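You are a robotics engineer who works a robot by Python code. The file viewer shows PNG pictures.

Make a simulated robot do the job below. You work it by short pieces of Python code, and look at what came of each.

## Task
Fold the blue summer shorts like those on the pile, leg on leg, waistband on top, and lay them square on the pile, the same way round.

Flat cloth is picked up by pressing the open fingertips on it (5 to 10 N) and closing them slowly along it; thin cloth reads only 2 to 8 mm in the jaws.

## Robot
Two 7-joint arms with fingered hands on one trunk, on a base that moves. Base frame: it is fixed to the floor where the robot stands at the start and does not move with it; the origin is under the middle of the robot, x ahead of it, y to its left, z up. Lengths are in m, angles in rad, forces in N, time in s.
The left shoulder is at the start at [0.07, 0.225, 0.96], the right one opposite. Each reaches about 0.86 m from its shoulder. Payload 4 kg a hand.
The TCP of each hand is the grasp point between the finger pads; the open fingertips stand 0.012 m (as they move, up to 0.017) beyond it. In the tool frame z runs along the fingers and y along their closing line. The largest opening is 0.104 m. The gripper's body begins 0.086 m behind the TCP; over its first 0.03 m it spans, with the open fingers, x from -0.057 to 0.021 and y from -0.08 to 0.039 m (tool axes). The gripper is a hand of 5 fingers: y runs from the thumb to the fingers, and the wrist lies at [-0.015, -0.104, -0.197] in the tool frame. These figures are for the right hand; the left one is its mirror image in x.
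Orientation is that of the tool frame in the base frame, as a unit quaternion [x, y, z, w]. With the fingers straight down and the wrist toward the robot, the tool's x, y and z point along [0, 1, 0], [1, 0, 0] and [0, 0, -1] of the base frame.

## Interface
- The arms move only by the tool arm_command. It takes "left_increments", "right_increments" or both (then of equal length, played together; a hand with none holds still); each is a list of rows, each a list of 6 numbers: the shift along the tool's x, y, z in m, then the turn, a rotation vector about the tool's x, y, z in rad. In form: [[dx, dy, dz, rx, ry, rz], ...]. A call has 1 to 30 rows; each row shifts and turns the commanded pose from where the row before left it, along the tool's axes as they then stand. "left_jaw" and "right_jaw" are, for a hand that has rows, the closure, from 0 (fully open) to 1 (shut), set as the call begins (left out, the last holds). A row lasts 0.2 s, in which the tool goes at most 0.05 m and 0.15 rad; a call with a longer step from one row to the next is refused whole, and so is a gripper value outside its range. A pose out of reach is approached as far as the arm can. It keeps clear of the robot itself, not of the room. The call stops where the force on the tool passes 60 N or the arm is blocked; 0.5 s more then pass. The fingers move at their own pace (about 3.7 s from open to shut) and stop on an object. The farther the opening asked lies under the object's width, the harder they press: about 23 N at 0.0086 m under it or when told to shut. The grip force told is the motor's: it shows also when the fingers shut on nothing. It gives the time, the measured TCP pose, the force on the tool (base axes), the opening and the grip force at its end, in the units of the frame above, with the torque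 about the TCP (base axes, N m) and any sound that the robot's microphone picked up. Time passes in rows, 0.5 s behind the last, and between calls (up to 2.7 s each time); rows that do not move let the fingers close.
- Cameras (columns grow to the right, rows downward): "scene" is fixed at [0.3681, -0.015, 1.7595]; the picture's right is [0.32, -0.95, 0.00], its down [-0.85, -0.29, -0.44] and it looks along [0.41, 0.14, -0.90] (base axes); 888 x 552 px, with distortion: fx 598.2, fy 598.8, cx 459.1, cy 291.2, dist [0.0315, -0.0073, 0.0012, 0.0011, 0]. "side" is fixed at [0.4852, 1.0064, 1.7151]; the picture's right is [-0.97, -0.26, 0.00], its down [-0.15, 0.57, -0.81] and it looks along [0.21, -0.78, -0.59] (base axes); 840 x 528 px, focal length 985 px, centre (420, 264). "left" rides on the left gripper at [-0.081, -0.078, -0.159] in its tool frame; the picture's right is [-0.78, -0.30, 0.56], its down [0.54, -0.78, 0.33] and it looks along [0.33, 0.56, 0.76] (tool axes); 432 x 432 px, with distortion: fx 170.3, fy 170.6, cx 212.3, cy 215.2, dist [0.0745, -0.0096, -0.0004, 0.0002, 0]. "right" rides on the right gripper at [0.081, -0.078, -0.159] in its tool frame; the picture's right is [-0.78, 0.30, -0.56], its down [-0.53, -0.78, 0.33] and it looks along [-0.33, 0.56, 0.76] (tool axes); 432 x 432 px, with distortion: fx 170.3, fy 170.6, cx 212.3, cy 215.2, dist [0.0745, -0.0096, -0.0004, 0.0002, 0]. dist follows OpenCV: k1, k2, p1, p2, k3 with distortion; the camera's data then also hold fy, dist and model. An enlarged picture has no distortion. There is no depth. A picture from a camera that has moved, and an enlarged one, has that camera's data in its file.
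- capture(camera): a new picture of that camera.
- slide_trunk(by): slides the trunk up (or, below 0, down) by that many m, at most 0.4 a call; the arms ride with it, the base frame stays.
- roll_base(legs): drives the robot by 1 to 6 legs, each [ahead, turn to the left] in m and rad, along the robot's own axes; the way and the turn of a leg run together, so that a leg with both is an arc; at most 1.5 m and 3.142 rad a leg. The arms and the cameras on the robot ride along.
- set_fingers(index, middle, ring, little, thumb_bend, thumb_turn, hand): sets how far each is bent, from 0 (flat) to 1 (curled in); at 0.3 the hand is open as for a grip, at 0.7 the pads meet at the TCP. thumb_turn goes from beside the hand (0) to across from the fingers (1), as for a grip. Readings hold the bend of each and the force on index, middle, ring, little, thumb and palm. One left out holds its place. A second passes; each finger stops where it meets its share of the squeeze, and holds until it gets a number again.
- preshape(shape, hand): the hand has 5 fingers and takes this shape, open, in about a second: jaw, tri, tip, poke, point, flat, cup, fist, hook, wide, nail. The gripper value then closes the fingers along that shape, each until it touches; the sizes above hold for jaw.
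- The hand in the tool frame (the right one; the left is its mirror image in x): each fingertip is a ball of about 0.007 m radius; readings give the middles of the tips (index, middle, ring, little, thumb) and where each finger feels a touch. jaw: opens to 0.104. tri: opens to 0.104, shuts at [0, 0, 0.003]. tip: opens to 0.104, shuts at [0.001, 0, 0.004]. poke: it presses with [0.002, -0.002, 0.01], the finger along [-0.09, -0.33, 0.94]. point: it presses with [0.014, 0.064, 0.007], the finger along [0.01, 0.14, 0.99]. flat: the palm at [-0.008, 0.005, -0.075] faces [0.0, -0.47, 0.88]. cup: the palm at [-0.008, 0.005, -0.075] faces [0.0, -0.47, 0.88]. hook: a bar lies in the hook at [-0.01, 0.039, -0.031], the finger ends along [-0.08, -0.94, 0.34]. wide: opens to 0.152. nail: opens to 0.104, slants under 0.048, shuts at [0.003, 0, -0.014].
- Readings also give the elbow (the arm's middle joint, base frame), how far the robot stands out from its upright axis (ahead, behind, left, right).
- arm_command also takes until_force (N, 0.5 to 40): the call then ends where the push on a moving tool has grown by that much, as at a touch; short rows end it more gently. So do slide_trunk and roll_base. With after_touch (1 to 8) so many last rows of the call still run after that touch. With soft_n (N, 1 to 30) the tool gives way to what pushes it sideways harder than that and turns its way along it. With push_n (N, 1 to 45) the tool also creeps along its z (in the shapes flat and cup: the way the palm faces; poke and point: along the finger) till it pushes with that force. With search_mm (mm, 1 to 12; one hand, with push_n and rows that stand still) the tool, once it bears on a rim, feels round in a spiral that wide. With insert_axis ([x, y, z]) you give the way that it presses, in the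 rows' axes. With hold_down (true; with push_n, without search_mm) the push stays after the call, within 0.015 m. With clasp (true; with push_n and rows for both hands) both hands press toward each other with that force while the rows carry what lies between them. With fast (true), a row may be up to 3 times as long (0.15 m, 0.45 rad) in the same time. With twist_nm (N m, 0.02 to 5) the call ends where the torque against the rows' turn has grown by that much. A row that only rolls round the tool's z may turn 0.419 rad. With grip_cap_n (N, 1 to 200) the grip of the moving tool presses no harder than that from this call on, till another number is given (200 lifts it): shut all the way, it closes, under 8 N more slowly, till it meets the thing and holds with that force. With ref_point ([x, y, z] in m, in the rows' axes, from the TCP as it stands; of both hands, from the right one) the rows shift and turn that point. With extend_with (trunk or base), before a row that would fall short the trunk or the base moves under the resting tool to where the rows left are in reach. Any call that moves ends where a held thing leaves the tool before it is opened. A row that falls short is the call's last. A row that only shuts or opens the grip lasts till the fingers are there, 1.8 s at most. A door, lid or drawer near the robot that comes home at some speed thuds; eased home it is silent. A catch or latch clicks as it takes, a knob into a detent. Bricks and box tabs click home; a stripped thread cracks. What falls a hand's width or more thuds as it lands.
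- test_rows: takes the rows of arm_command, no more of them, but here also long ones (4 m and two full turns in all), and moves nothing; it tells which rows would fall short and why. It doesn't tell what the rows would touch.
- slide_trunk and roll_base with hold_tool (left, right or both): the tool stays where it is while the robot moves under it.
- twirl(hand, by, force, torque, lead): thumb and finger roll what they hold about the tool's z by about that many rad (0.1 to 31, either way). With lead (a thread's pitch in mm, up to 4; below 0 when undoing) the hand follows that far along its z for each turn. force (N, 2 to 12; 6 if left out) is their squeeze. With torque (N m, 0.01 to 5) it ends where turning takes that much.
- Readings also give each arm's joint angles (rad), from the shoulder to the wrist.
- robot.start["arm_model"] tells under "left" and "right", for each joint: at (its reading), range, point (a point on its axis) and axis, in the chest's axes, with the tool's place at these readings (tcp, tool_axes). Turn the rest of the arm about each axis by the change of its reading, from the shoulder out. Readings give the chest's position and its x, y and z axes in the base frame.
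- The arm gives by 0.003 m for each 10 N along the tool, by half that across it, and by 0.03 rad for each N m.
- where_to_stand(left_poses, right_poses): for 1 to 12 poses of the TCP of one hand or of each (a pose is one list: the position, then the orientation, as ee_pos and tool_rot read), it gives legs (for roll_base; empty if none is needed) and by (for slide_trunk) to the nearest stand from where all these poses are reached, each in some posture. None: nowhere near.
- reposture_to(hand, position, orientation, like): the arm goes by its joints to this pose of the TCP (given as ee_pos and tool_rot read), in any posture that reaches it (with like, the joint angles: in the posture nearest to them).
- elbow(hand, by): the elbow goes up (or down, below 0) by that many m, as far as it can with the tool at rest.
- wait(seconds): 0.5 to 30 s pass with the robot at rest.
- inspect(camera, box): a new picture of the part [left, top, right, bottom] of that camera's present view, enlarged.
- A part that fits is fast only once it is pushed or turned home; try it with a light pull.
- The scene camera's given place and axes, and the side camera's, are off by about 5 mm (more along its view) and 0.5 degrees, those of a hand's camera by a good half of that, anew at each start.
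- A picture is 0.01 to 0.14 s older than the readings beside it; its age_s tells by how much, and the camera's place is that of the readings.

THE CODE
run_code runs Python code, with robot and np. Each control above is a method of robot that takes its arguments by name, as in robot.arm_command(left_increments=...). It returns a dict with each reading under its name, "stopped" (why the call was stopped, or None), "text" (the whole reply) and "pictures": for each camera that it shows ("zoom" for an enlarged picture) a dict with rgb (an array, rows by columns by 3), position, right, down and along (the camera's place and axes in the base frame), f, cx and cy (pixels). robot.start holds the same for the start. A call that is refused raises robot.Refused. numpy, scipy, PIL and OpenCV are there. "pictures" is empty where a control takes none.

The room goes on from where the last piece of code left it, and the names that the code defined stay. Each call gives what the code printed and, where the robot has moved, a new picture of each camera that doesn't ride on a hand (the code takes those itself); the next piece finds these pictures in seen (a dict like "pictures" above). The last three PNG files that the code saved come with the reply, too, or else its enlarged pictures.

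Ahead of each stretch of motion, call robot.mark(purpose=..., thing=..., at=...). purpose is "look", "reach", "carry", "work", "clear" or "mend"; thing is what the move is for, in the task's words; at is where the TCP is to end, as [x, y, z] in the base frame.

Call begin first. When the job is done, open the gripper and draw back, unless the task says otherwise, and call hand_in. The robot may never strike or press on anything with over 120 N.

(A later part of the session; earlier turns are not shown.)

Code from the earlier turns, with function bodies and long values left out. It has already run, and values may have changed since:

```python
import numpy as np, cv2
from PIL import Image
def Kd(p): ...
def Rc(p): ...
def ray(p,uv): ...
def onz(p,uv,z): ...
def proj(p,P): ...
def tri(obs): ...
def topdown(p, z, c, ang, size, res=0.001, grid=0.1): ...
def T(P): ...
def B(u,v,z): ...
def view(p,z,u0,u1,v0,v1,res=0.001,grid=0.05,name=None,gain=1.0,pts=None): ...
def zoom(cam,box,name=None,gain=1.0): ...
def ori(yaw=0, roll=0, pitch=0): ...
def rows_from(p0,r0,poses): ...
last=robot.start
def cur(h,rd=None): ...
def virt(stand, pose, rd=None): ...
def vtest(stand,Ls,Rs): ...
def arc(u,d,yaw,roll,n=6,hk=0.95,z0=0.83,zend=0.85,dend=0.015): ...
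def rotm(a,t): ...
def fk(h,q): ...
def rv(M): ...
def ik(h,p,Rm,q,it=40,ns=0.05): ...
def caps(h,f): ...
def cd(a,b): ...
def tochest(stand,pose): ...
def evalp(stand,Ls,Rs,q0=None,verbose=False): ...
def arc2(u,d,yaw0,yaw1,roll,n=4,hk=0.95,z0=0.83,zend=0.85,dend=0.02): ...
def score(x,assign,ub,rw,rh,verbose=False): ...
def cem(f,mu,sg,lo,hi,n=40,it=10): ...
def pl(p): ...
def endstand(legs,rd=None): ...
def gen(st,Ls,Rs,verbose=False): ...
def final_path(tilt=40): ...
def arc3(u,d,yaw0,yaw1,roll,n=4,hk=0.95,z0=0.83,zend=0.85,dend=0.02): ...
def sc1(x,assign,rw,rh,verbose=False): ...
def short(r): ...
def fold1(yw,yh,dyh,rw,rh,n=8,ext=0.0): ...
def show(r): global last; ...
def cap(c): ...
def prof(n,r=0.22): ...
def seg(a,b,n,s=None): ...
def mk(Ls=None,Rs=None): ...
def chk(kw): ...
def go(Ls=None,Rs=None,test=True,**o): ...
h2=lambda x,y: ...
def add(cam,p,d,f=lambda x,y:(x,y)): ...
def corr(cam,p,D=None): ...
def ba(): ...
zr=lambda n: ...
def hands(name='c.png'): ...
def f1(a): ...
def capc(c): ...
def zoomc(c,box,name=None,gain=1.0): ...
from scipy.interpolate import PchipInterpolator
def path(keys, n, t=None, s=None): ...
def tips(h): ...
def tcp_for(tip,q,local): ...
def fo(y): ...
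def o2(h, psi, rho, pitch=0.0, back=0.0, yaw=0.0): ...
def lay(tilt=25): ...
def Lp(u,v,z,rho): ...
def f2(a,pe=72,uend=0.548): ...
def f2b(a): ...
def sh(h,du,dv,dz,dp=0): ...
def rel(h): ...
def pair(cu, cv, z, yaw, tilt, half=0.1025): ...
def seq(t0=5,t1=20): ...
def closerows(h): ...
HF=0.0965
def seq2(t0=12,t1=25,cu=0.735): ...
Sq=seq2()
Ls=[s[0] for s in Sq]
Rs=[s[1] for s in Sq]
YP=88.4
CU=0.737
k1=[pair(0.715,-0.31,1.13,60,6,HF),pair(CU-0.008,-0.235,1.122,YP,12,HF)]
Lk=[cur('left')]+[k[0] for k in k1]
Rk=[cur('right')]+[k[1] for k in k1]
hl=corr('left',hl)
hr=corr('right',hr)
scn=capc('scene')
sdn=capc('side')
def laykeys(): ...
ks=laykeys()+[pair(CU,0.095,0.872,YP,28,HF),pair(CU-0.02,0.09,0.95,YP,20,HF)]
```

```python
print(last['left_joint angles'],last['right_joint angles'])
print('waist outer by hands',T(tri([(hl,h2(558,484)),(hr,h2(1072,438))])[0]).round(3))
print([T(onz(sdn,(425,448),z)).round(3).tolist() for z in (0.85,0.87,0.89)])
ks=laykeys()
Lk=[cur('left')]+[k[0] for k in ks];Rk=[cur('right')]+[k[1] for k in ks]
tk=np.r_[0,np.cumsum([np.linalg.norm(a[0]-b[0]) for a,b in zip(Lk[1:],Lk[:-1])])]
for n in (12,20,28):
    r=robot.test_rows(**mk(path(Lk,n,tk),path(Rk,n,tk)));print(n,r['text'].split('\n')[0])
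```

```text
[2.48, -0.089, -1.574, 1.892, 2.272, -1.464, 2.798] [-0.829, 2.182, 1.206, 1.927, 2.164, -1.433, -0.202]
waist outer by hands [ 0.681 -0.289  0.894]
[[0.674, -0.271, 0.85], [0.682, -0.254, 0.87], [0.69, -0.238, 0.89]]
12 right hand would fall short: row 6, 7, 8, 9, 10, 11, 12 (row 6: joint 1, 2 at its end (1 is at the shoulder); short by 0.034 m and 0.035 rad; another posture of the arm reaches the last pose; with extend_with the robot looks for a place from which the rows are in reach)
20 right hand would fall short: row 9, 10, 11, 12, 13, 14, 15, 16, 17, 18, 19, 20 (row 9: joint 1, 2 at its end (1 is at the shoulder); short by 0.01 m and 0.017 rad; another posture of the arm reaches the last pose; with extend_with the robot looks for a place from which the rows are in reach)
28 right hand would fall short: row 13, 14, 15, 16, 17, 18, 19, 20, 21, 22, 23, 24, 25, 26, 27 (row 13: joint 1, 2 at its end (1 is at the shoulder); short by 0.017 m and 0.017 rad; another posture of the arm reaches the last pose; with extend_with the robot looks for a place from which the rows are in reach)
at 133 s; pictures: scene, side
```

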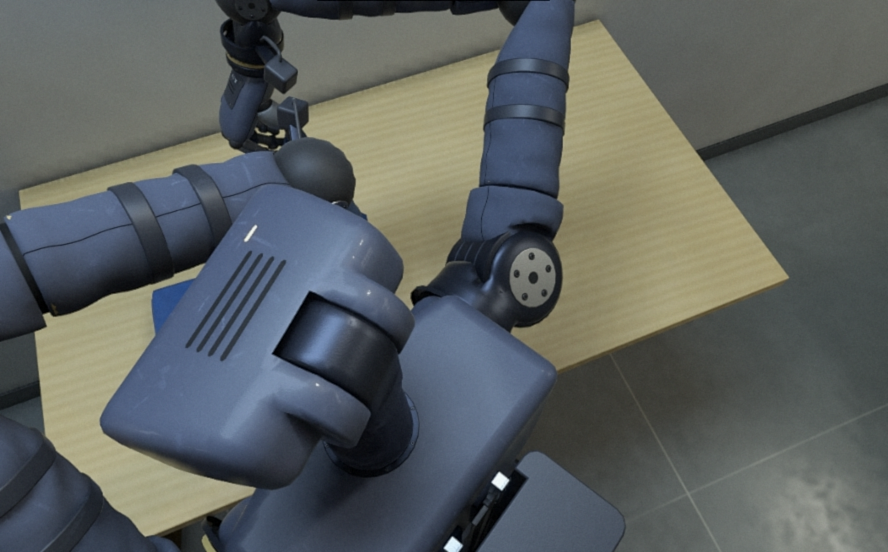

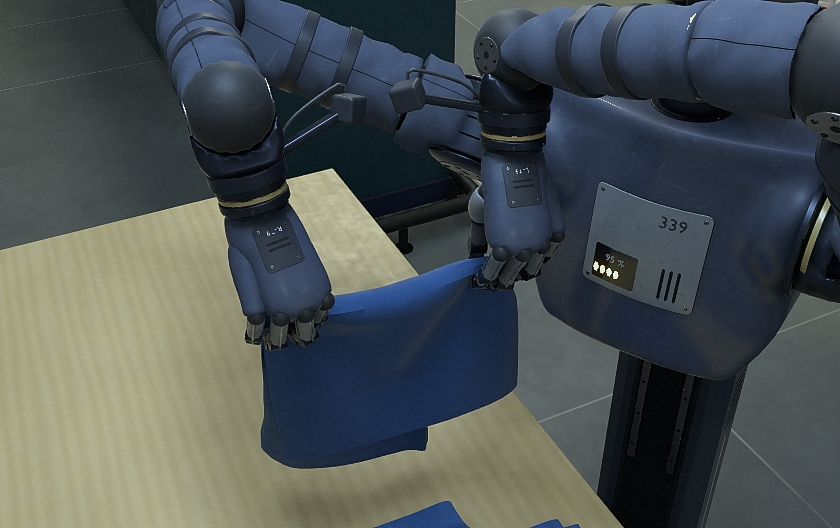

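```python
LAY=[(-0.235,1.122,12),(-0.18,1.104,14),(-0.122,1.04,17),(-0.04,0.958,22),(0.052,0.868,28)]
lv=np.array(LAY);fz=PchipInterpolator(lv[:,0],lv[:,1:])
def lp(v,tm=1.0):
    z,t=fz(v);return pair(CU-0.008+0.008*(v+0.235)/0.287,v,z,YP,t*tm,HF)
def stands_along(legs,n=4):
    out=[]
    for k in range(1,n+1):
        e=endstand(legs[:-1]+[[legs[-1][0]*k/n,legs[-1][1]*k/n]]);out.append((e[0],e[1],e[2],last['chest position'][2]))
    return out
def simplan(plan,extra=True):
    st=endstand([])+(last['chest position'][2],);legs=[];v=-0.235;P=[];lab=[]
    for item in plan:
        if isinstance(item,float):
            n=max(2,int(round((item-v)/0.03)))
            for x in np.linspace(v,item,n+1)[1:]: P.append([virt(st,p) for p in lp(x)]);lab.append(round(x,3))
            v=item
        else:
            legs=legs+[item]
            for st in stands_along(legs): P.append([virt(st,p) for p in lp(v)]);lab.append('h%.0f'%st[2])
    if extra:
        for k in (pair(CU,0.085,0.872,YP,28,HF),pair(CU,0.09,0.92,YP,24,HF)): P.append([virt(st,p) for p in k]);lab.append('x')
    r=robot.test_rows(**mk([p[0] for p in P],[p[1] for p in P]))
    return np.round(st,3),lab,' | '.join(l.split('(')[0]+l.split('(')[1][:45] if '(' in l else l for l in r['text'].split('\n') if 'fingertips at' not in l)
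for plan in ([-0.135,[0,0.35],-0.06,[0,0.35],0.052],[-0.135,[0.03,0.3],-0.05,[0.04,0.3],0.052],[-0.135,[0.05,0.2],-0.05,[0.08,0.25],0.052],[-0.135,[0.1,0.3],0.052],[-0.135,[0.08,0.45],0.052],[-0.135,[0.14,0.25],0.052]):
    st,lab,res=simplan(plan);print(plan,st,'\n   ',list(enumerate(lab,1)) if plan is not None and len(plan)==3 else lab,'\n   ',res)
```

```text
[-0.135, [0, 0.35], -0.06, [0, 0.35], 0.052] [ 0.364 -0.252 69.9    1.168] 
    [np.float64(-0.202), np.float64(-0.168), np.float64(-0.135), 'h35', 'h40', 'h45', 'h50', np.float64(-0.11), np.float64(-0.085), np.float64(-0.06), 'h55', 'h60', 'h65', 'h70', np.float64(-0.032), np.float64(-0.004), np.float64(0.024), np.float64(0.052), 'x', 'x'] 
    every row is in reach
[-0.135, [0.03, 0.3], -0.05, [0.04, 0.3], 0.052] [ 0.41  -0.201 64.2    1.168] 
    [np.float64(-0.202), np.float64(-0.168), np.float64(-0.135), 'h34', 'h38', 'h43', 'h47', np.float64(-0.107), np.float64(-0.078), np.float64(-0.05), 'h51', 'h56', 'h60', 'h64', np.float64(-0.016), np.float64(0.018), np.float64(0.052), 'x', 'x'] 
    every row is in reach
[-0.135, [0.05, 0.2], -0.05, [0.08, 0.25], 0.052] [ 0.458 -0.163 55.6    1.168] 
    [np.float64(-0.202), np.float64(-0.168), np.float64(-0.135), 'h33', 'h36', 'h38', 'h41', np.float64(-0.107), np.float64(-0.078), np.float64(-0.05), 'h45', 'h48', 'h52', 'h56', np.float64(-0.016), np.float64(0.018), np.float64(0.052), 'x', 'x'] 
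    every row is in reach
[-0.135, [0.1, 0.3], 0.052] [ 0.442 -0.19  47.     1.168] 
    [(1, np.float64(-0.202)), (2, np.float64(-0.168)), (3, np.float64(-0.135)), (4, 'h34'), (5, 'h38'), (6, 'h43'), (7, 'h47'), (8, np.float64(-0.104)), (9, np.float64(-0.073)), (10, np.float64(-0.042)), (11, np.float64(-0.01)), (12, np.float64(0.021)), (13, np.float64(0.052)), (14, 'x'), (15, 'x')] 
    left hand would fall short: row 7, 8 row 7: the arm would meet the robot's body; s | right hand would fall short: row 12, 13, 14, 15 row 12: joint 1, 2 at its end 
[-0.135, [0.08, 0.45], 0.052] [ 0.423 -0.198 55.6    1.168] 
    [(1, np.float64(-0.202)), (2, np.float64(-0.168)), (3, np.float64(-0.135)), (4, 'h36'), (5, 'h43'), (6, 'h49'), (7, 'h56'), (8, np.float64(-0.104)), (9, np.float64(-0.073)), (10, np.float64(-0.042)), (11, np.float64(-0.01)), (12, np.float64(0.021)), (13, np.float64(0.052)), (14, 'x'), (15, 'x')] 
    left hand would fall short: row 7 row 7: the arm would meet the robot's body; s | right hand would fall short: row 14 row 14: joint 1, 2 at its end 
[-0.135, [0.14, 0.25], 0.052] [ 0.476 -0.168 44.1    1.168] 
    [(1, np.float64(-0.202)), (2, np.float64(-0.168)), (3, np.float64(-0.135)), (4, 'h33'), (5, 'h37'), (6, 'h41'), (7, 'h44'), (8, np.float64(-0.104)), (9, np.float64(-0.073)), (10, np.float64(-0.042)), (11, np.float64(-0.01)), (12, np.float64(0.021)), (13, np.float64(0.052)), (14, 'x'), (15, 'x')] 
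    left hand would fall short: row 6, 7, 8, 9 row 6: the arm would meet the robot's body; s | right hand would fall short: row 12, 13, 14, 15 row 12: joint 1, 2 at its end
at 133 s; pictures: scene, side
```

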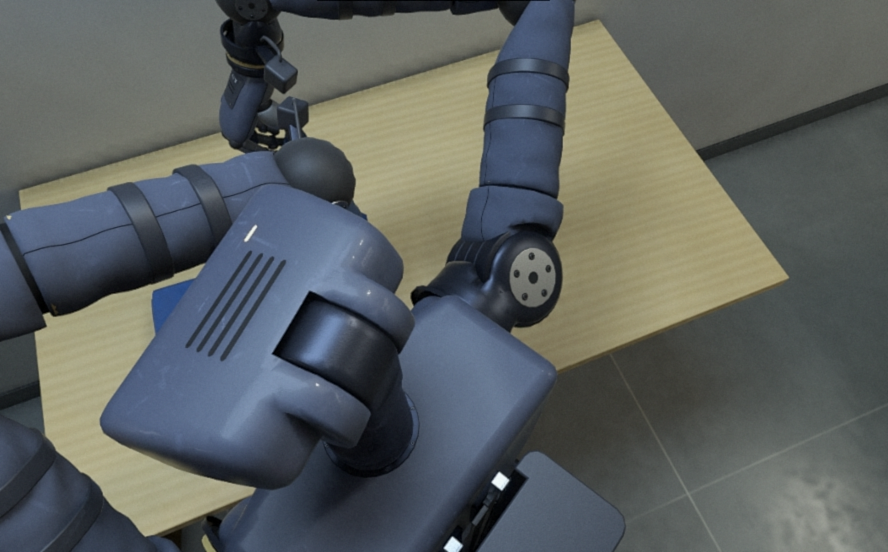

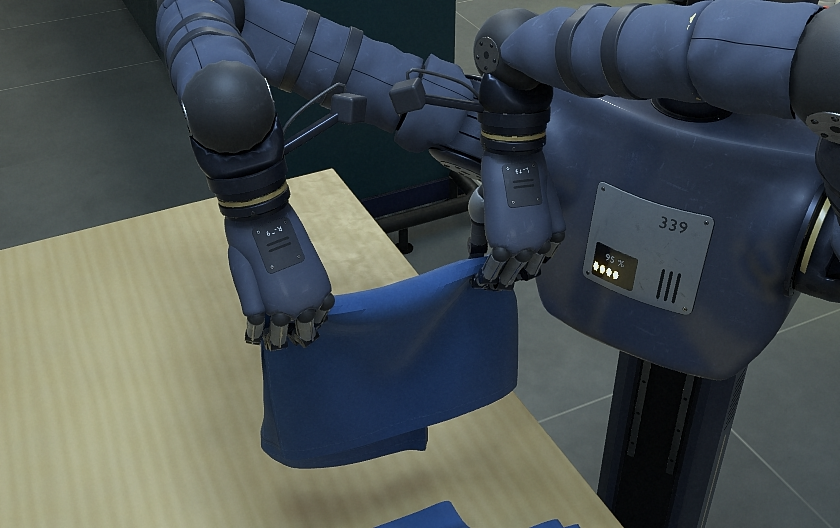

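```python
for v1 in (-0.135,-0.12,-0.105,-0.09):
    for leg in ([0,0.6],[0,0.68],[0.03,0.58]):
        st,lab,res=simplan([v1,leg,0.052]);print(v1,leg,st,len(lab),res)
```

```text
-0.135 [0, 0.6] [ 0.364 -0.252 64.2    1.168] 15 every row is in reach
-0.135 [0, 0.68] [ 0.364 -0.252 68.8    1.168] 15 left hand would fall short: row 7 row 7: the arm would meet the robot's body; s
-0.135 [0.03, 0.58] [ 0.385 -0.231 63.     1.168] 15 every row is in reach
-0.12 [0, 0.6] [ 0.364 -0.252 64.2    1.168] 16 every row is in reach
-0.12 [0, 0.68] [ 0.364 -0.252 68.8    1.168] 16 every row is in reach
-0.12 [0.03, 0.58] [ 0.385 -0.231 63.     1.168] 16 every row is in reach
-0.105 [0, 0.6] [ 0.364 -0.252 64.2    1.168] 15 right hand would fall short: row 4 row 4: joint 1, 2 at its end 
-0.105 [0, 0.68] [ 0.364 -0.252 68.8    1.168] 15 right hand would fall short: row 4 row 4: joint 1, 2 at its end 
-0.105 [0.03, 0.58] [ 0.385 -0.231 63.     1.168] 15 right hand would fall short: row 4 row 4: joint 1, 2 at its end 
-0.09 [0, 0.6] [ 0.364 -0.252 64.2    1.168] 16 right hand would fall short: row 5 row 5: joint 1, 2 at its end 
-0.09 [0, 0.68] [ 0.364 -0.252 68.8    1.168] 16 right hand would fall short: row 5 row 5: joint 1, 2 at its end 
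-0.09 [0.03, 0.58] [ 0.385 -0.231 63.     1.168] 16 right hand would fall short: row 5 row 5: joint 1, 2 at its end
at 133 s; pictures: scene, side
```

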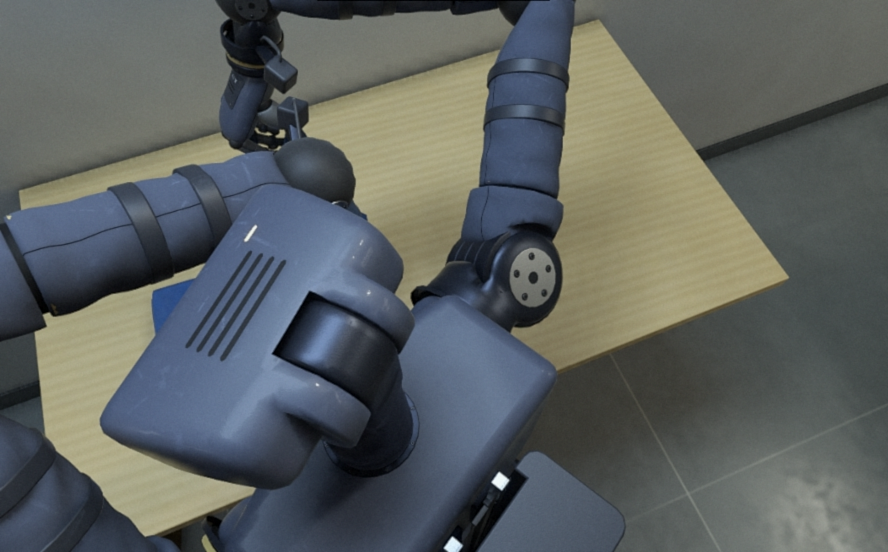

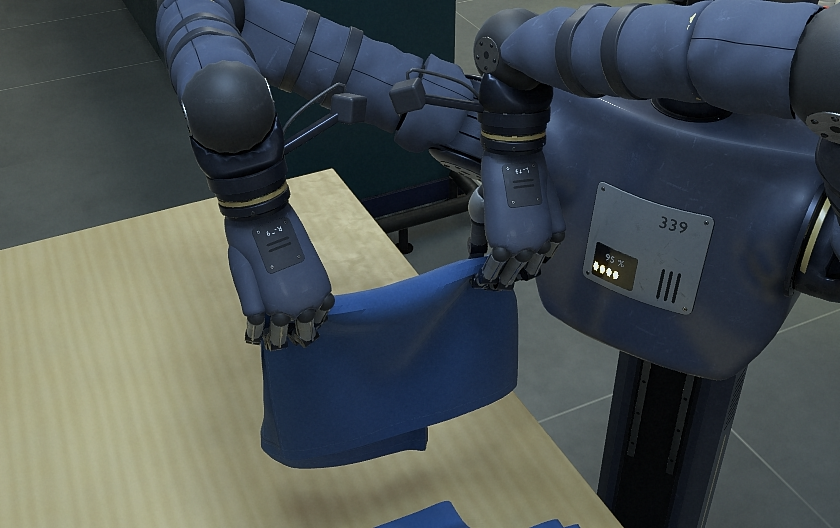

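```python
LAY=[(-0.235,1.122,12),(-0.18,1.09,13),(-0.136,1.036,15),(-0.10,1.010,17),(-0.04,0.967,21),(0.01,0.917,25),(0.052,0.868,28)]
lv=np.array(LAY);fz=PchipInterpolator(lv[:,0],lv[:,1:])
st,lab,res=simplan([-0.136,[0,0.6],0.052]);print(st,res)
if 'every row' in res:
    P=[lp(v) for v in -0.235+0.099*prof(8)]
    r=go([p[0] for p in P],[p[1] for p in P])
    if r is not None:
        show(robot.roll_base(legs=[[0.0,0.6]],hold_tool='both'))
        print(last['left_joint angles'],last['right_joint angles'])
hl,hr=hands('a.png');hl=corr('left',hl);hr=corr('right',hr)
```

```text
[ 0.364 -0.252 64.2    1.168] every row is in reach
left_increments 8 max step 0.025 0.013
right_increments 8 max step 0.025 0.013
every row is in reach
t 135.3 stopped None base [ 0.364 -0.252] 29.8 chest 1.1687
  left [ 0.6356 -0.1334  1.0359] F [ 0.1 -0.9 -1.3] open 0.001 grip 22.9 ff [0.0, 0.1, 0.0, 0.0, 0.0, 0.1] elb [0.51 0.12 1.39]
  right [ 0.8283 -0.139   1.0353] F [-0.9  0.1 -0.8] open 0.0 grip 22.6 ff [0.0, 0.0, 0.1, 0.0, 0.0, 0.1] elb [ 0.83 -0.45  1.3 ]
   ["left joints allow a turn about the tool's z of: [0.873, -1.047]", "right joints allow a turn about the tool's z of: [0.873, -0.524]"]
t 140.1 stopped None base [ 0.361 -0.251] 57.5 chest 1.1687
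  left [ 0.6363 -0.1341  1.0361] F [ 0.5  1.4 -0.1] open 0.0008 grip 23.0 ff [0.0, 0.0, 0.0, 0.0, 0.0, 0.0] elb [0.42 0.08 1.37]
  right [ 0.8287 -0.1406  1.0358] F [-1.5  0.7 -0.5] open 0.0 grip 23.5 ff [0.1, 0.0, 0.0, 0.0, 0.0, 0.0] elb [ 0.89 -0.45  1.2 ]
   ['cut short: leg 1']
[2.262, -0.234, -1.66, 1.88, 1.97, -1.276, 2.466] [-0.703, 1.667, 0.976, 2.185, 1.854, -1.531, 0.089]
at 140 s; pictures: scene, side, a.png
```

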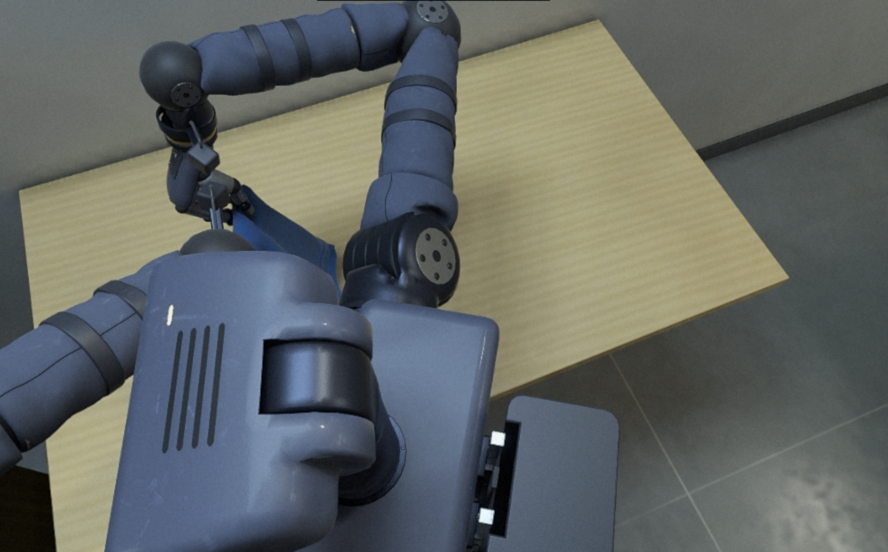

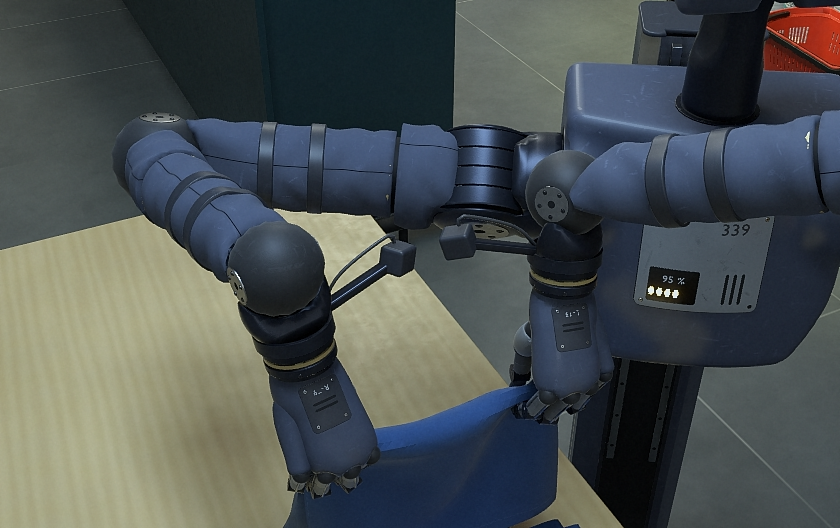

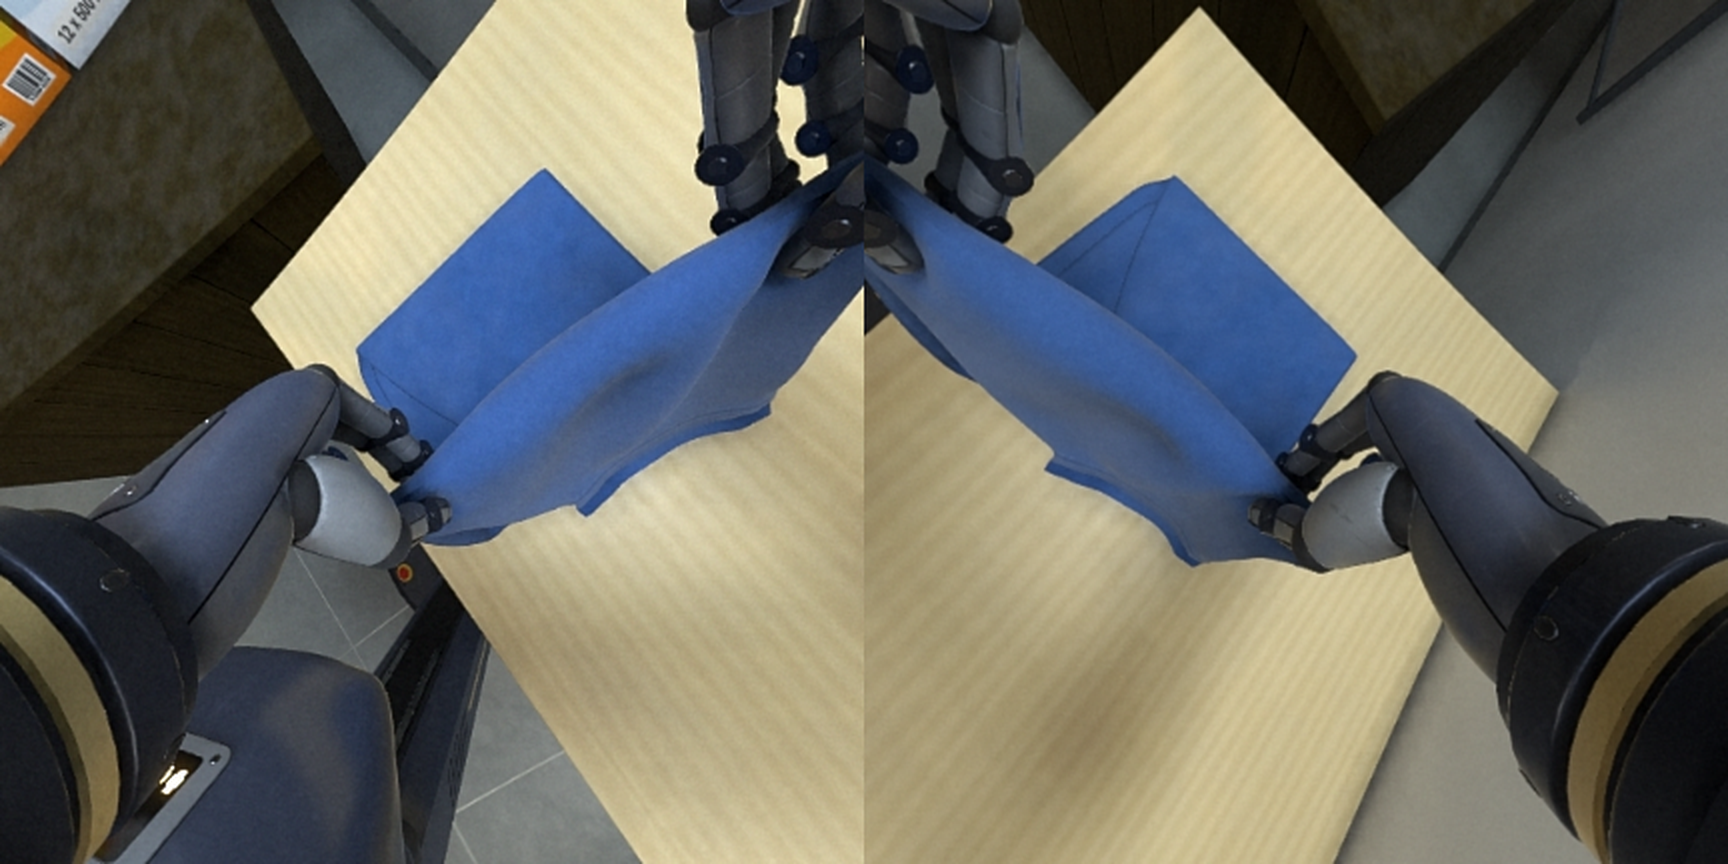

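```python
zc=zoomc('side',[270,370,600,528],'c.png',1.8)
for n,o in dict(waist_outer=[(hl,h2(585,516)),(hr,h2(1046,468))],waist_centre=[(hl,h2(770,414)),(hr,h2(1193,566))],pile_fl=[(hl,h2(545,169)),(hr,h2(1357,356))],pile_nl=[(hl,h2(358,350)),(hr,h2(1174,176))]).items():
    X,e=tri(o);print(n,T(X).round(3),e)
P=[lp(v) for v in -0.136+0.188*prof(16)]
X_=[pair(CU,0.075,0.872,YP,28,HF),pair(CU,0.09,0.89,YP,28,HF),pair(CU,0.09,0.92,YP,24,HF)]
print([round(v,3) for v in -0.136+0.188*prof(16)])
print(robot.test_rows(**mk([p[0] for p in P+X_],[p[1] for p in P+X_]))['text'][:700])
```

```text
waist_outer [ 0.683 -0.241  0.817] [0.0007, 0.0007]
waist_centre [ 0.863 -0.254  0.815] [0.001, 0.001]
pile_fl [0.878 0.063 0.838] [0.001, 0.001]
pile_nl [0.603 0.074 0.836] [0.0009, 0.0009]
[np.float64(-0.133), np.float64(-0.125), np.float64(-0.113), np.float64(-0.099), np.float64(-0.085), np.float64(-0.071), np.float64(-0.056), np.float64(-0.042), np.float64(-0.028), np.float64(-0.013), np.float64(0.001), np.float64(0.015), np.float64(0.029), np.float64(0.041), np.float64(0.049), np.float64(0.052)]
right hand would fall short: row 15, 16, 17 (row 15: joint 1, 2 at its end (1 is at the shoulder); short by 0.008 m and 0.0 rad; another posture of the arm reaches the last pose; with extend_with the robot looks for a place from which the rows are in reach)
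left fingertips at the last pose, as now bent (base frame): [[0.428, 0.499, 0.913], [0.419, 0.488, 0.912], [0.4, 0.475, 0.916], [0.383, 0.474, 0.924], [0.431, 0.483, 0.925]]
right fingertips at the last pose, as now bent (base frame): [[0.565, 0.609, 0.912], [0.578, 0.616, 0.915], [0.592, 0.632, 0.916], [0.597, 0.649, 0.924], [0.575, 0.599, 0.925]]
at 141 s; pictures: scene, side, c.png
```

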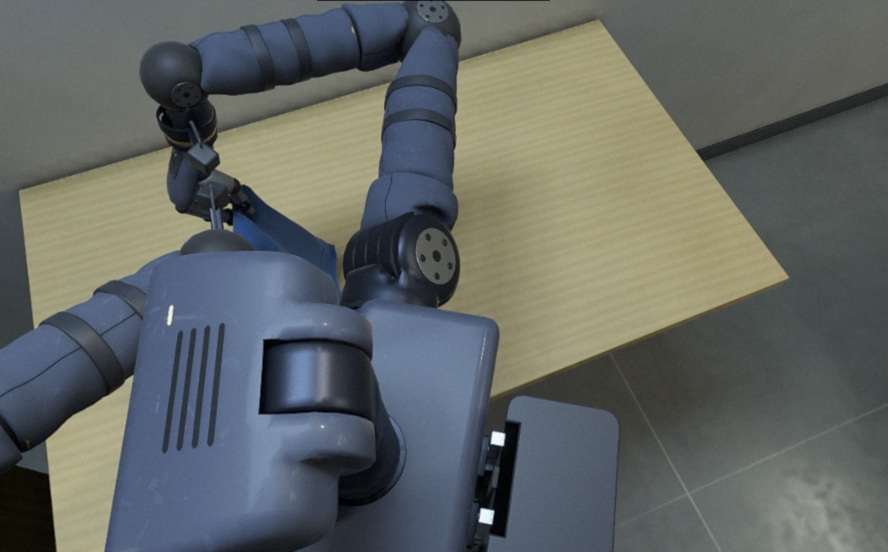

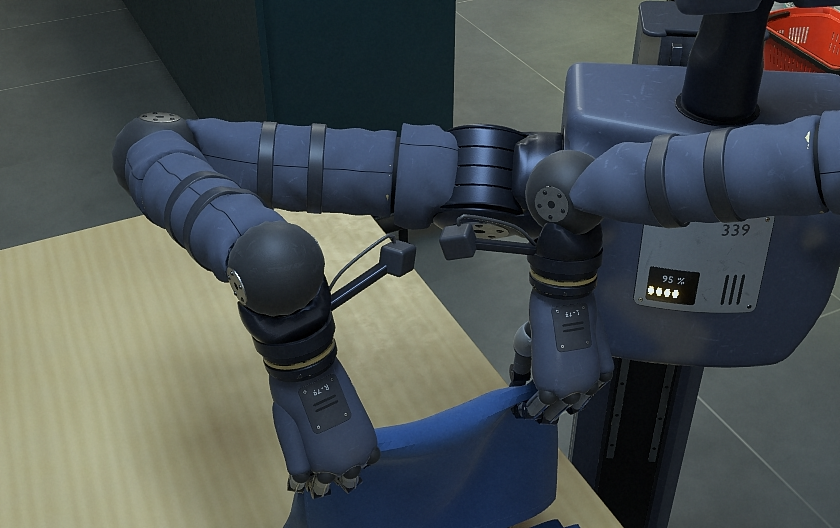

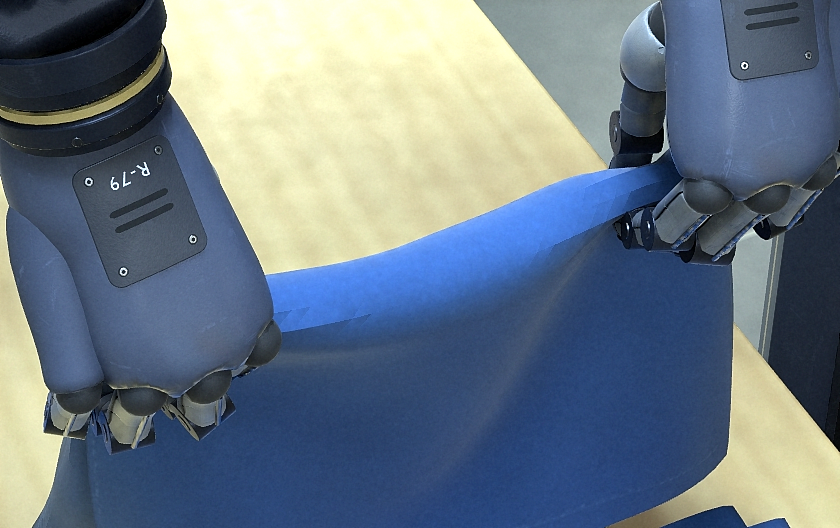

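```python
def lp2(v):
    k=np.clip((v+0.136)/0.188,0,1)
    return lp(v,1.0)[0],lp(v,1-0.36*k)[1]
P=[lp2(v) for v in -0.136+0.188*prof(18)]
X_=[(pair(CU,v,z,YP,tl,HF)[0],pair(CU,v,z,YP,tr,HF)[1]) for v,z,tl,tr in ((0.065,0.868,26,16),(0.09,0.872,22,10),(0.10,0.91,18,8))]
t_=short(robot.test_rows(**mk([p[0] for p in P+X_],[p[1] for p in P+X_])));print(t_)
if 'every row' in t_:
    r=go([p[0] for p in P],[p[1] for p in P],test=False)
    print(last['left_joint angles'],last['right_joint angles'])
    hl,hr=hands('a.png');hl=corr('left',hl);hr=corr('right',hr);scn=capc('scene')
    v1=view(hl,0.855,0.52,0.95,-0.28,0.14,0.0007,gain=1.5);v2=view(hr,0.855,0.52,0.95,-0.28,0.14,0.0007,gain=1.5);v3=view(scn,0.855,0.52,0.95,-0.28,0.14,0.0007,gain=1.5)
    Image.fromarray(np.hstack([v1,v2,v3])).save('b.png')
    zc=zoomc('side',[300,420,620,528],'c.png',1.8)
```

```text
every row is in reach
t 145.4 stopped None base [ 0.361 -0.251] 57.5 chest 1.1688
  left [0.6405 0.0551 0.8678] F [-0.6 -1.2 -0.8] open 0.0008 grip 22.9 ff [0.0, 0.1, 0.0, 0.0, 0.0, 0.0] elb [0.34 0.23 1.15]
  right [0.8333 0.0496 0.8672] F [ 0.3 -0.9  0.4] open 0.0 grip 22.6 ff [0.1, 0.1, 0.0, 0.0, 0.0, 0.1] elb [ 0.89 -0.21  1.26]
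   ["left joints allow a turn about the tool's z of: [4.014, -1.745]", "right joints allow a turn about the tool's z of: [0.698, -0.349]"]
[1.513, 0.229, -1.765, 1.745, 1.447, -1.285, 1.995] [-1.166, 2.468, 0.693, 1.639, 2.002, -0.803, 0.037]
at 145 s; pictures: scene, side, a.png, b.png, c.png
```

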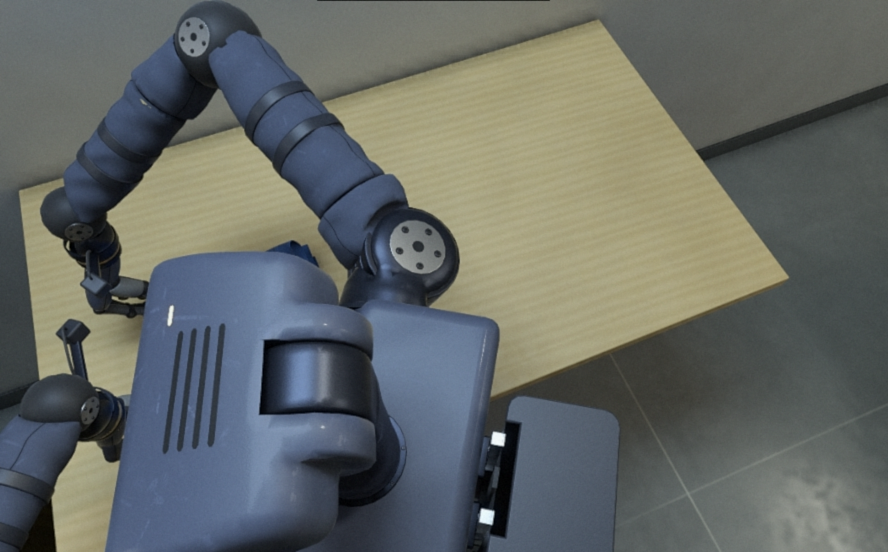

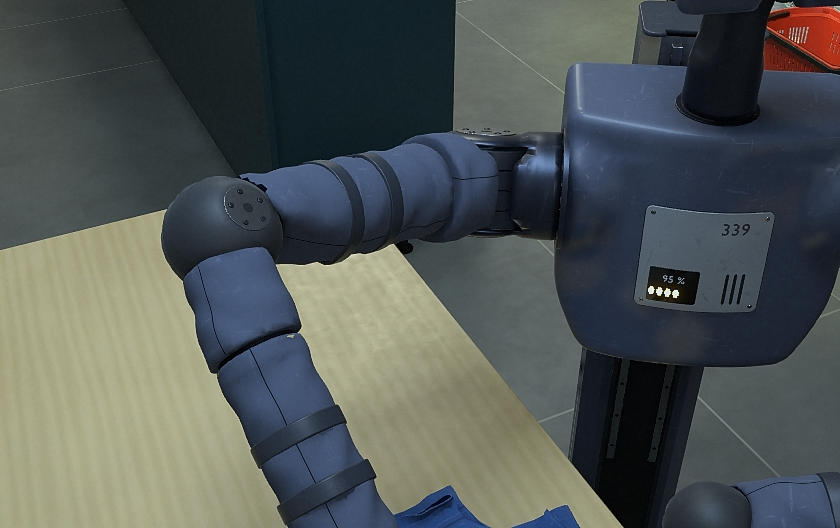

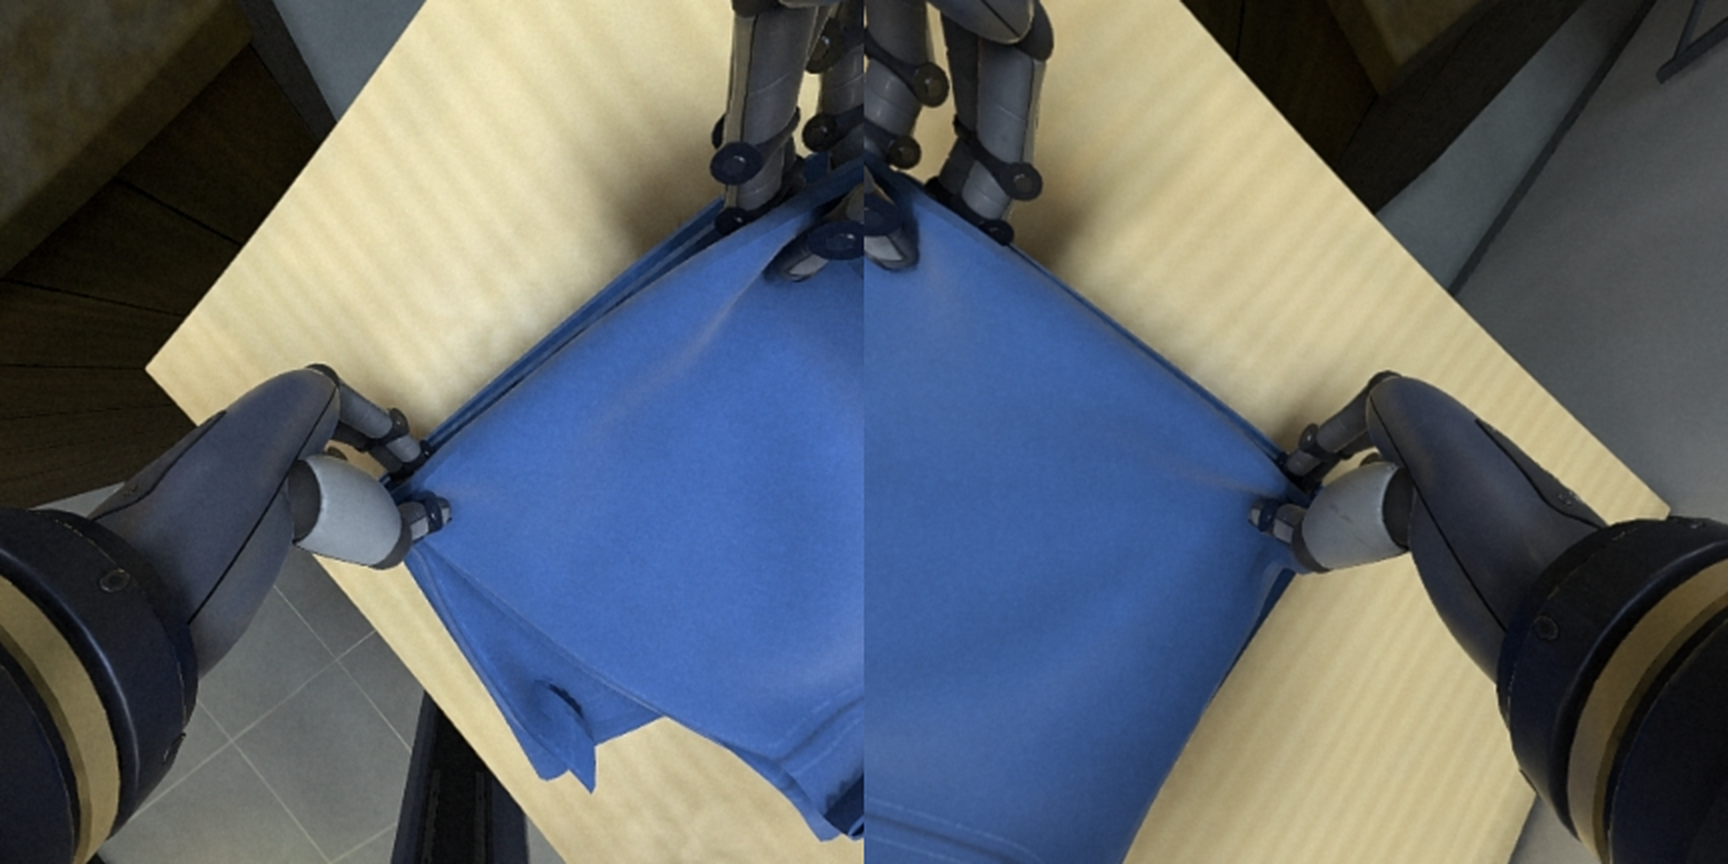

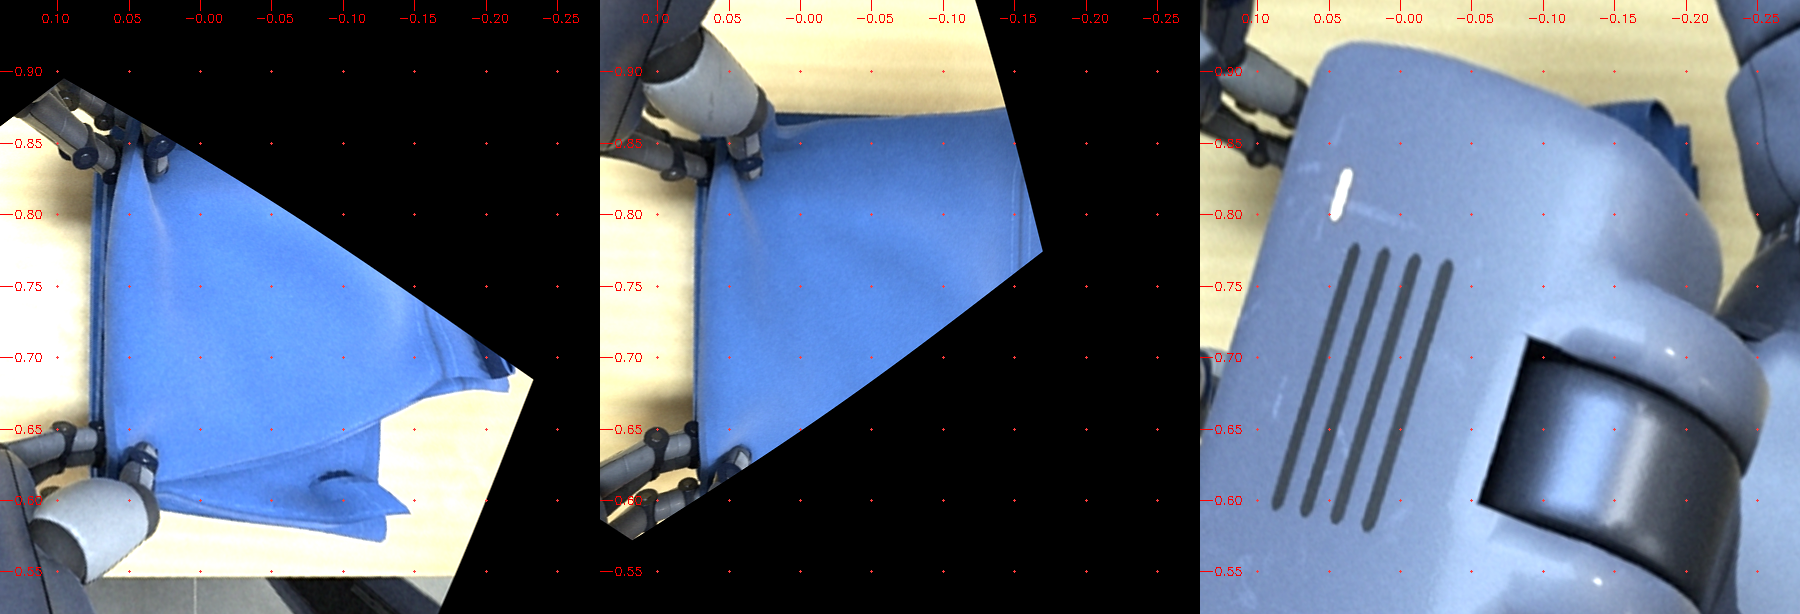

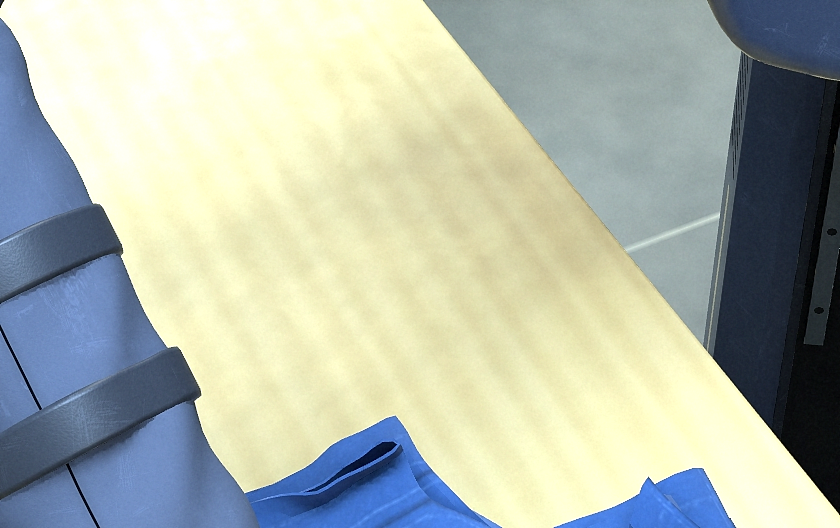

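```python
import inspect as _i
print(last.keys())
print(T(cur('left')[0]),T(cur('right')[0]))
hp=hands('h_now.png')
```

```text
dict_keys(['stopped', 'text', 'time_s', 'left_ee_pos', 'left_tool_rot', 'left_wrist_force', 'left_moment', 'left_opening', 'left_grip_force', 'left_shape', 'left_bend', 'left_finger forces', 'left_fingertips', 'left_joint angles', 'left_elbow', 'right_ee_pos', 'right_tool_rot', 'right_wrist_force', 'right_moment', 'right_opening', 'right_grip_force', 'right_shape', 'right_bend', 'right_finger forces', 'right_fingertips', 'right_joint angles', 'right_elbow', "left joints allow a turn about the tool's z of", "right joints allow a turn about the tool's z of", 'trunk travel left (down, up)', 'robot x, y, heading', 'stands out', 'chest position', 'chest axes', 'pictures'])
[0.64054965 0.05506968 0.8678    ] [0.83331287 0.04955226 0.8672    ]
at 145 s; pictures: h_now.png
```

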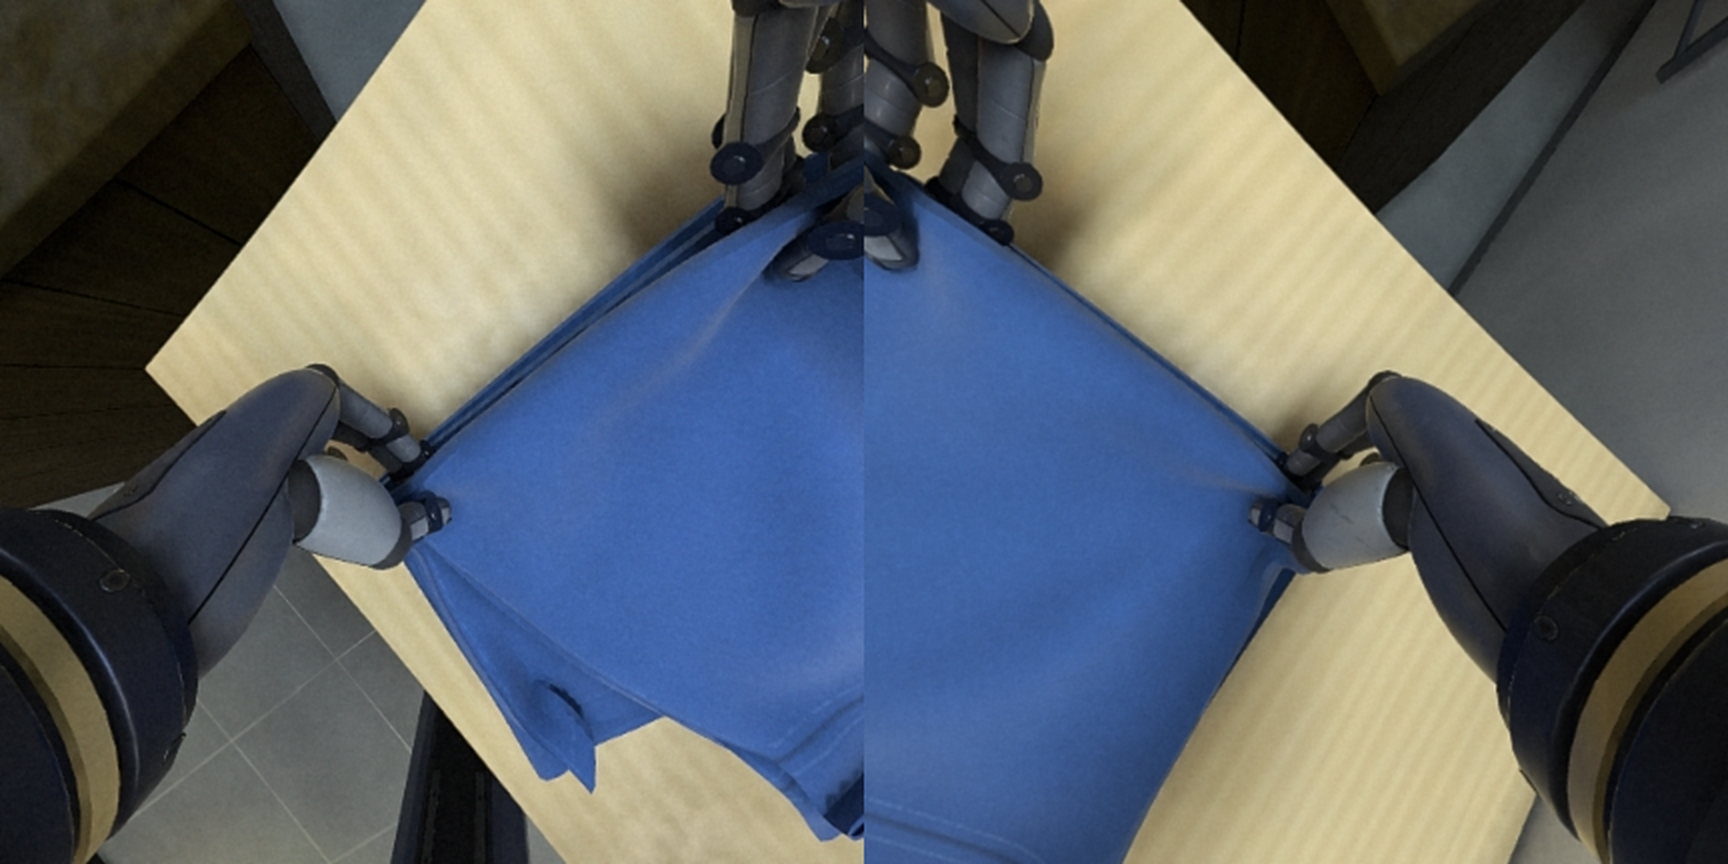

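```python
s=cap('side');Image.fromarray(s['rgb']).save('s.png')
print(tips('left'),tips('right'))
def kp(v,z,tl,tr): return (pair(CU,v,z,YP,tl,HF)[0],pair(CU,v,z,YP,tr,HF)[1])
for v,z,tl,tr in ((0.062,0.866,27,16),(0.09,0.872,22,10),(0.10,0.91,18,8)):
    k=kp(v,z,tl,tr);print(T(k[0][0]).round(3),T(k[1][0]).round(3))
    for h,kk in zip(('left','right'),k):
        loc=np.array(last[h+'_fingertips'])
        print(h,(np.degrees((kk[1]*cur(h)[1].inv()).magnitude())).round(1))
print(last['left_fingertips'])
```

```text
[[0.64848788 0.05665307 0.86085756]
 [0.63558282 0.05508166 0.86086456]
 [0.61298801 0.05888455 0.86350323]
 [0.59935727 0.06818685 0.87239424]
 [0.64186564 0.04289754 0.87287219]] [[0.82591062 0.05219843 0.86126499]
 [0.83973753 0.04837391 0.86262122]
 [0.86188609 0.05052559 0.86454783]
 [0.87673297 0.05922649 0.87298314]
 [0.82695064 0.0364719  0.87148676]]
[0.641 0.065 0.866] [0.833 0.059 0.866]
left 0.6
right 2.0
[0.641 0.093 0.872] [0.833 0.087 0.872]
left 5.6
right 8.0
[0.641 0.103 0.91 ] [0.833 0.097 0.91 ]
left 9.6
right 10.0
[[-0.007, 0.0066, 0.0046], [0.0056, 0.0035, 0.0054], [0.0281, 0.0016, 0.0007], [0.0417, 0.0015, -0.0122], [-0.0031, -0.0124, 0.0035]]
at 145 s; pictures: s.png
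```

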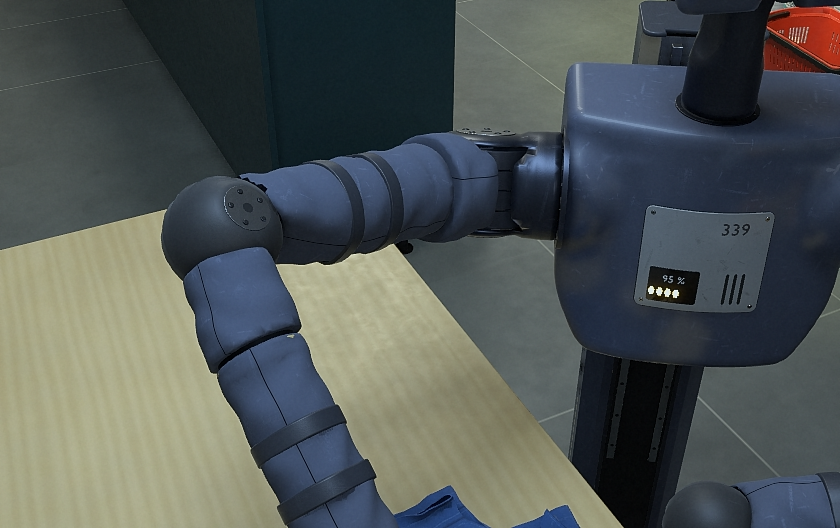

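```python
k1=kp(0.0615,0.8665,27,16.5)
Ls=seg(cur('left'),k1[0],3);Rs=seg(cur('right'),k1[1],3)
r=go(Ls,Rs)
if r is not None:
    k2=kp(0.092,0.872,22,10);k3=kp(0.104,0.915,18,7)
    robot.mark(purpose='clear',thing='blue summer shorts',at=[float(x) for x in k3[0][0]])
    a,b=cur('left'),cur('right')
    s_=np.r_[0,0,0.02,0.06,0.14,0.25,0.38,0.52,0.66,0.8,0.92,1.0]
    Ls=path([a,k2[0],k3[0]],12,[0,0.55,1],s_);Rs=path([b,k2[1],k3[1]],12,[0,0.55,1],s_)
    r=go(Ls,Rs,left_jaw=0.75,right_jaw=0.75)
hp=hands('h_rel.png')
```

```text
left_increments 3 max step 0.003 0.004
right_increments 3 max step 0.003 0.01
every row is in reach
t 146.5 stopped None base [ 0.361 -0.251] 57.5 chest 1.1678
  left [0.6414 0.0638 0.8664] F [-0.6 -1.  -0.2] open 0.0008 grip 22.5 ff [0.0, 0.0, 0.1, 0.1, 0.0, 0.1] elb [0.33 0.23 1.14]
  right [0.8339 0.058  0.8664] F [-0.6 -2.7  0.3] open 0.0 grip 22.9 ff [0.0, 0.0, 0.1, 0.1, 0.1, 0.0] elb [ 0.89 -0.2   1.26]
   ["left joints allow a turn about the tool's z of: [4.014, -1.92]", "right joints allow a turn about the tool's z of: [0.524, -0.349]"]
left_increments 12 max step 0.015 0.025
right_increments 12 max step 0.015 0.029
every row is in reach
t 150.0 stopped None base [ 0.361 -0.251] 57.5 chest 1.1725
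  left [0.6405 0.1065 0.9151] F [-0.2  0.2  0.5] open 0.0264 grip 0.0 ff [0.1, 0.0, 0.0, 0.0, 0.0, 0.0] elb [0.33 0.24 1.19]
  right [0.8335 0.1022 0.9156] F [-3.2 -0.5 -0.4] open 0.0252 grip 0.1 ff [0.0, 0.1, 0.0, 0.1, 0.0, 0.0] elb [ 0.88 -0.21  1.28]
   ["left joints allow a turn about the tool's z of: [4.014, -1.745]", "right joints allow a turn about the tool's z of: [0.873, -0.524]"]
at 150 s; pictures: scene, side, h_rel.png
```

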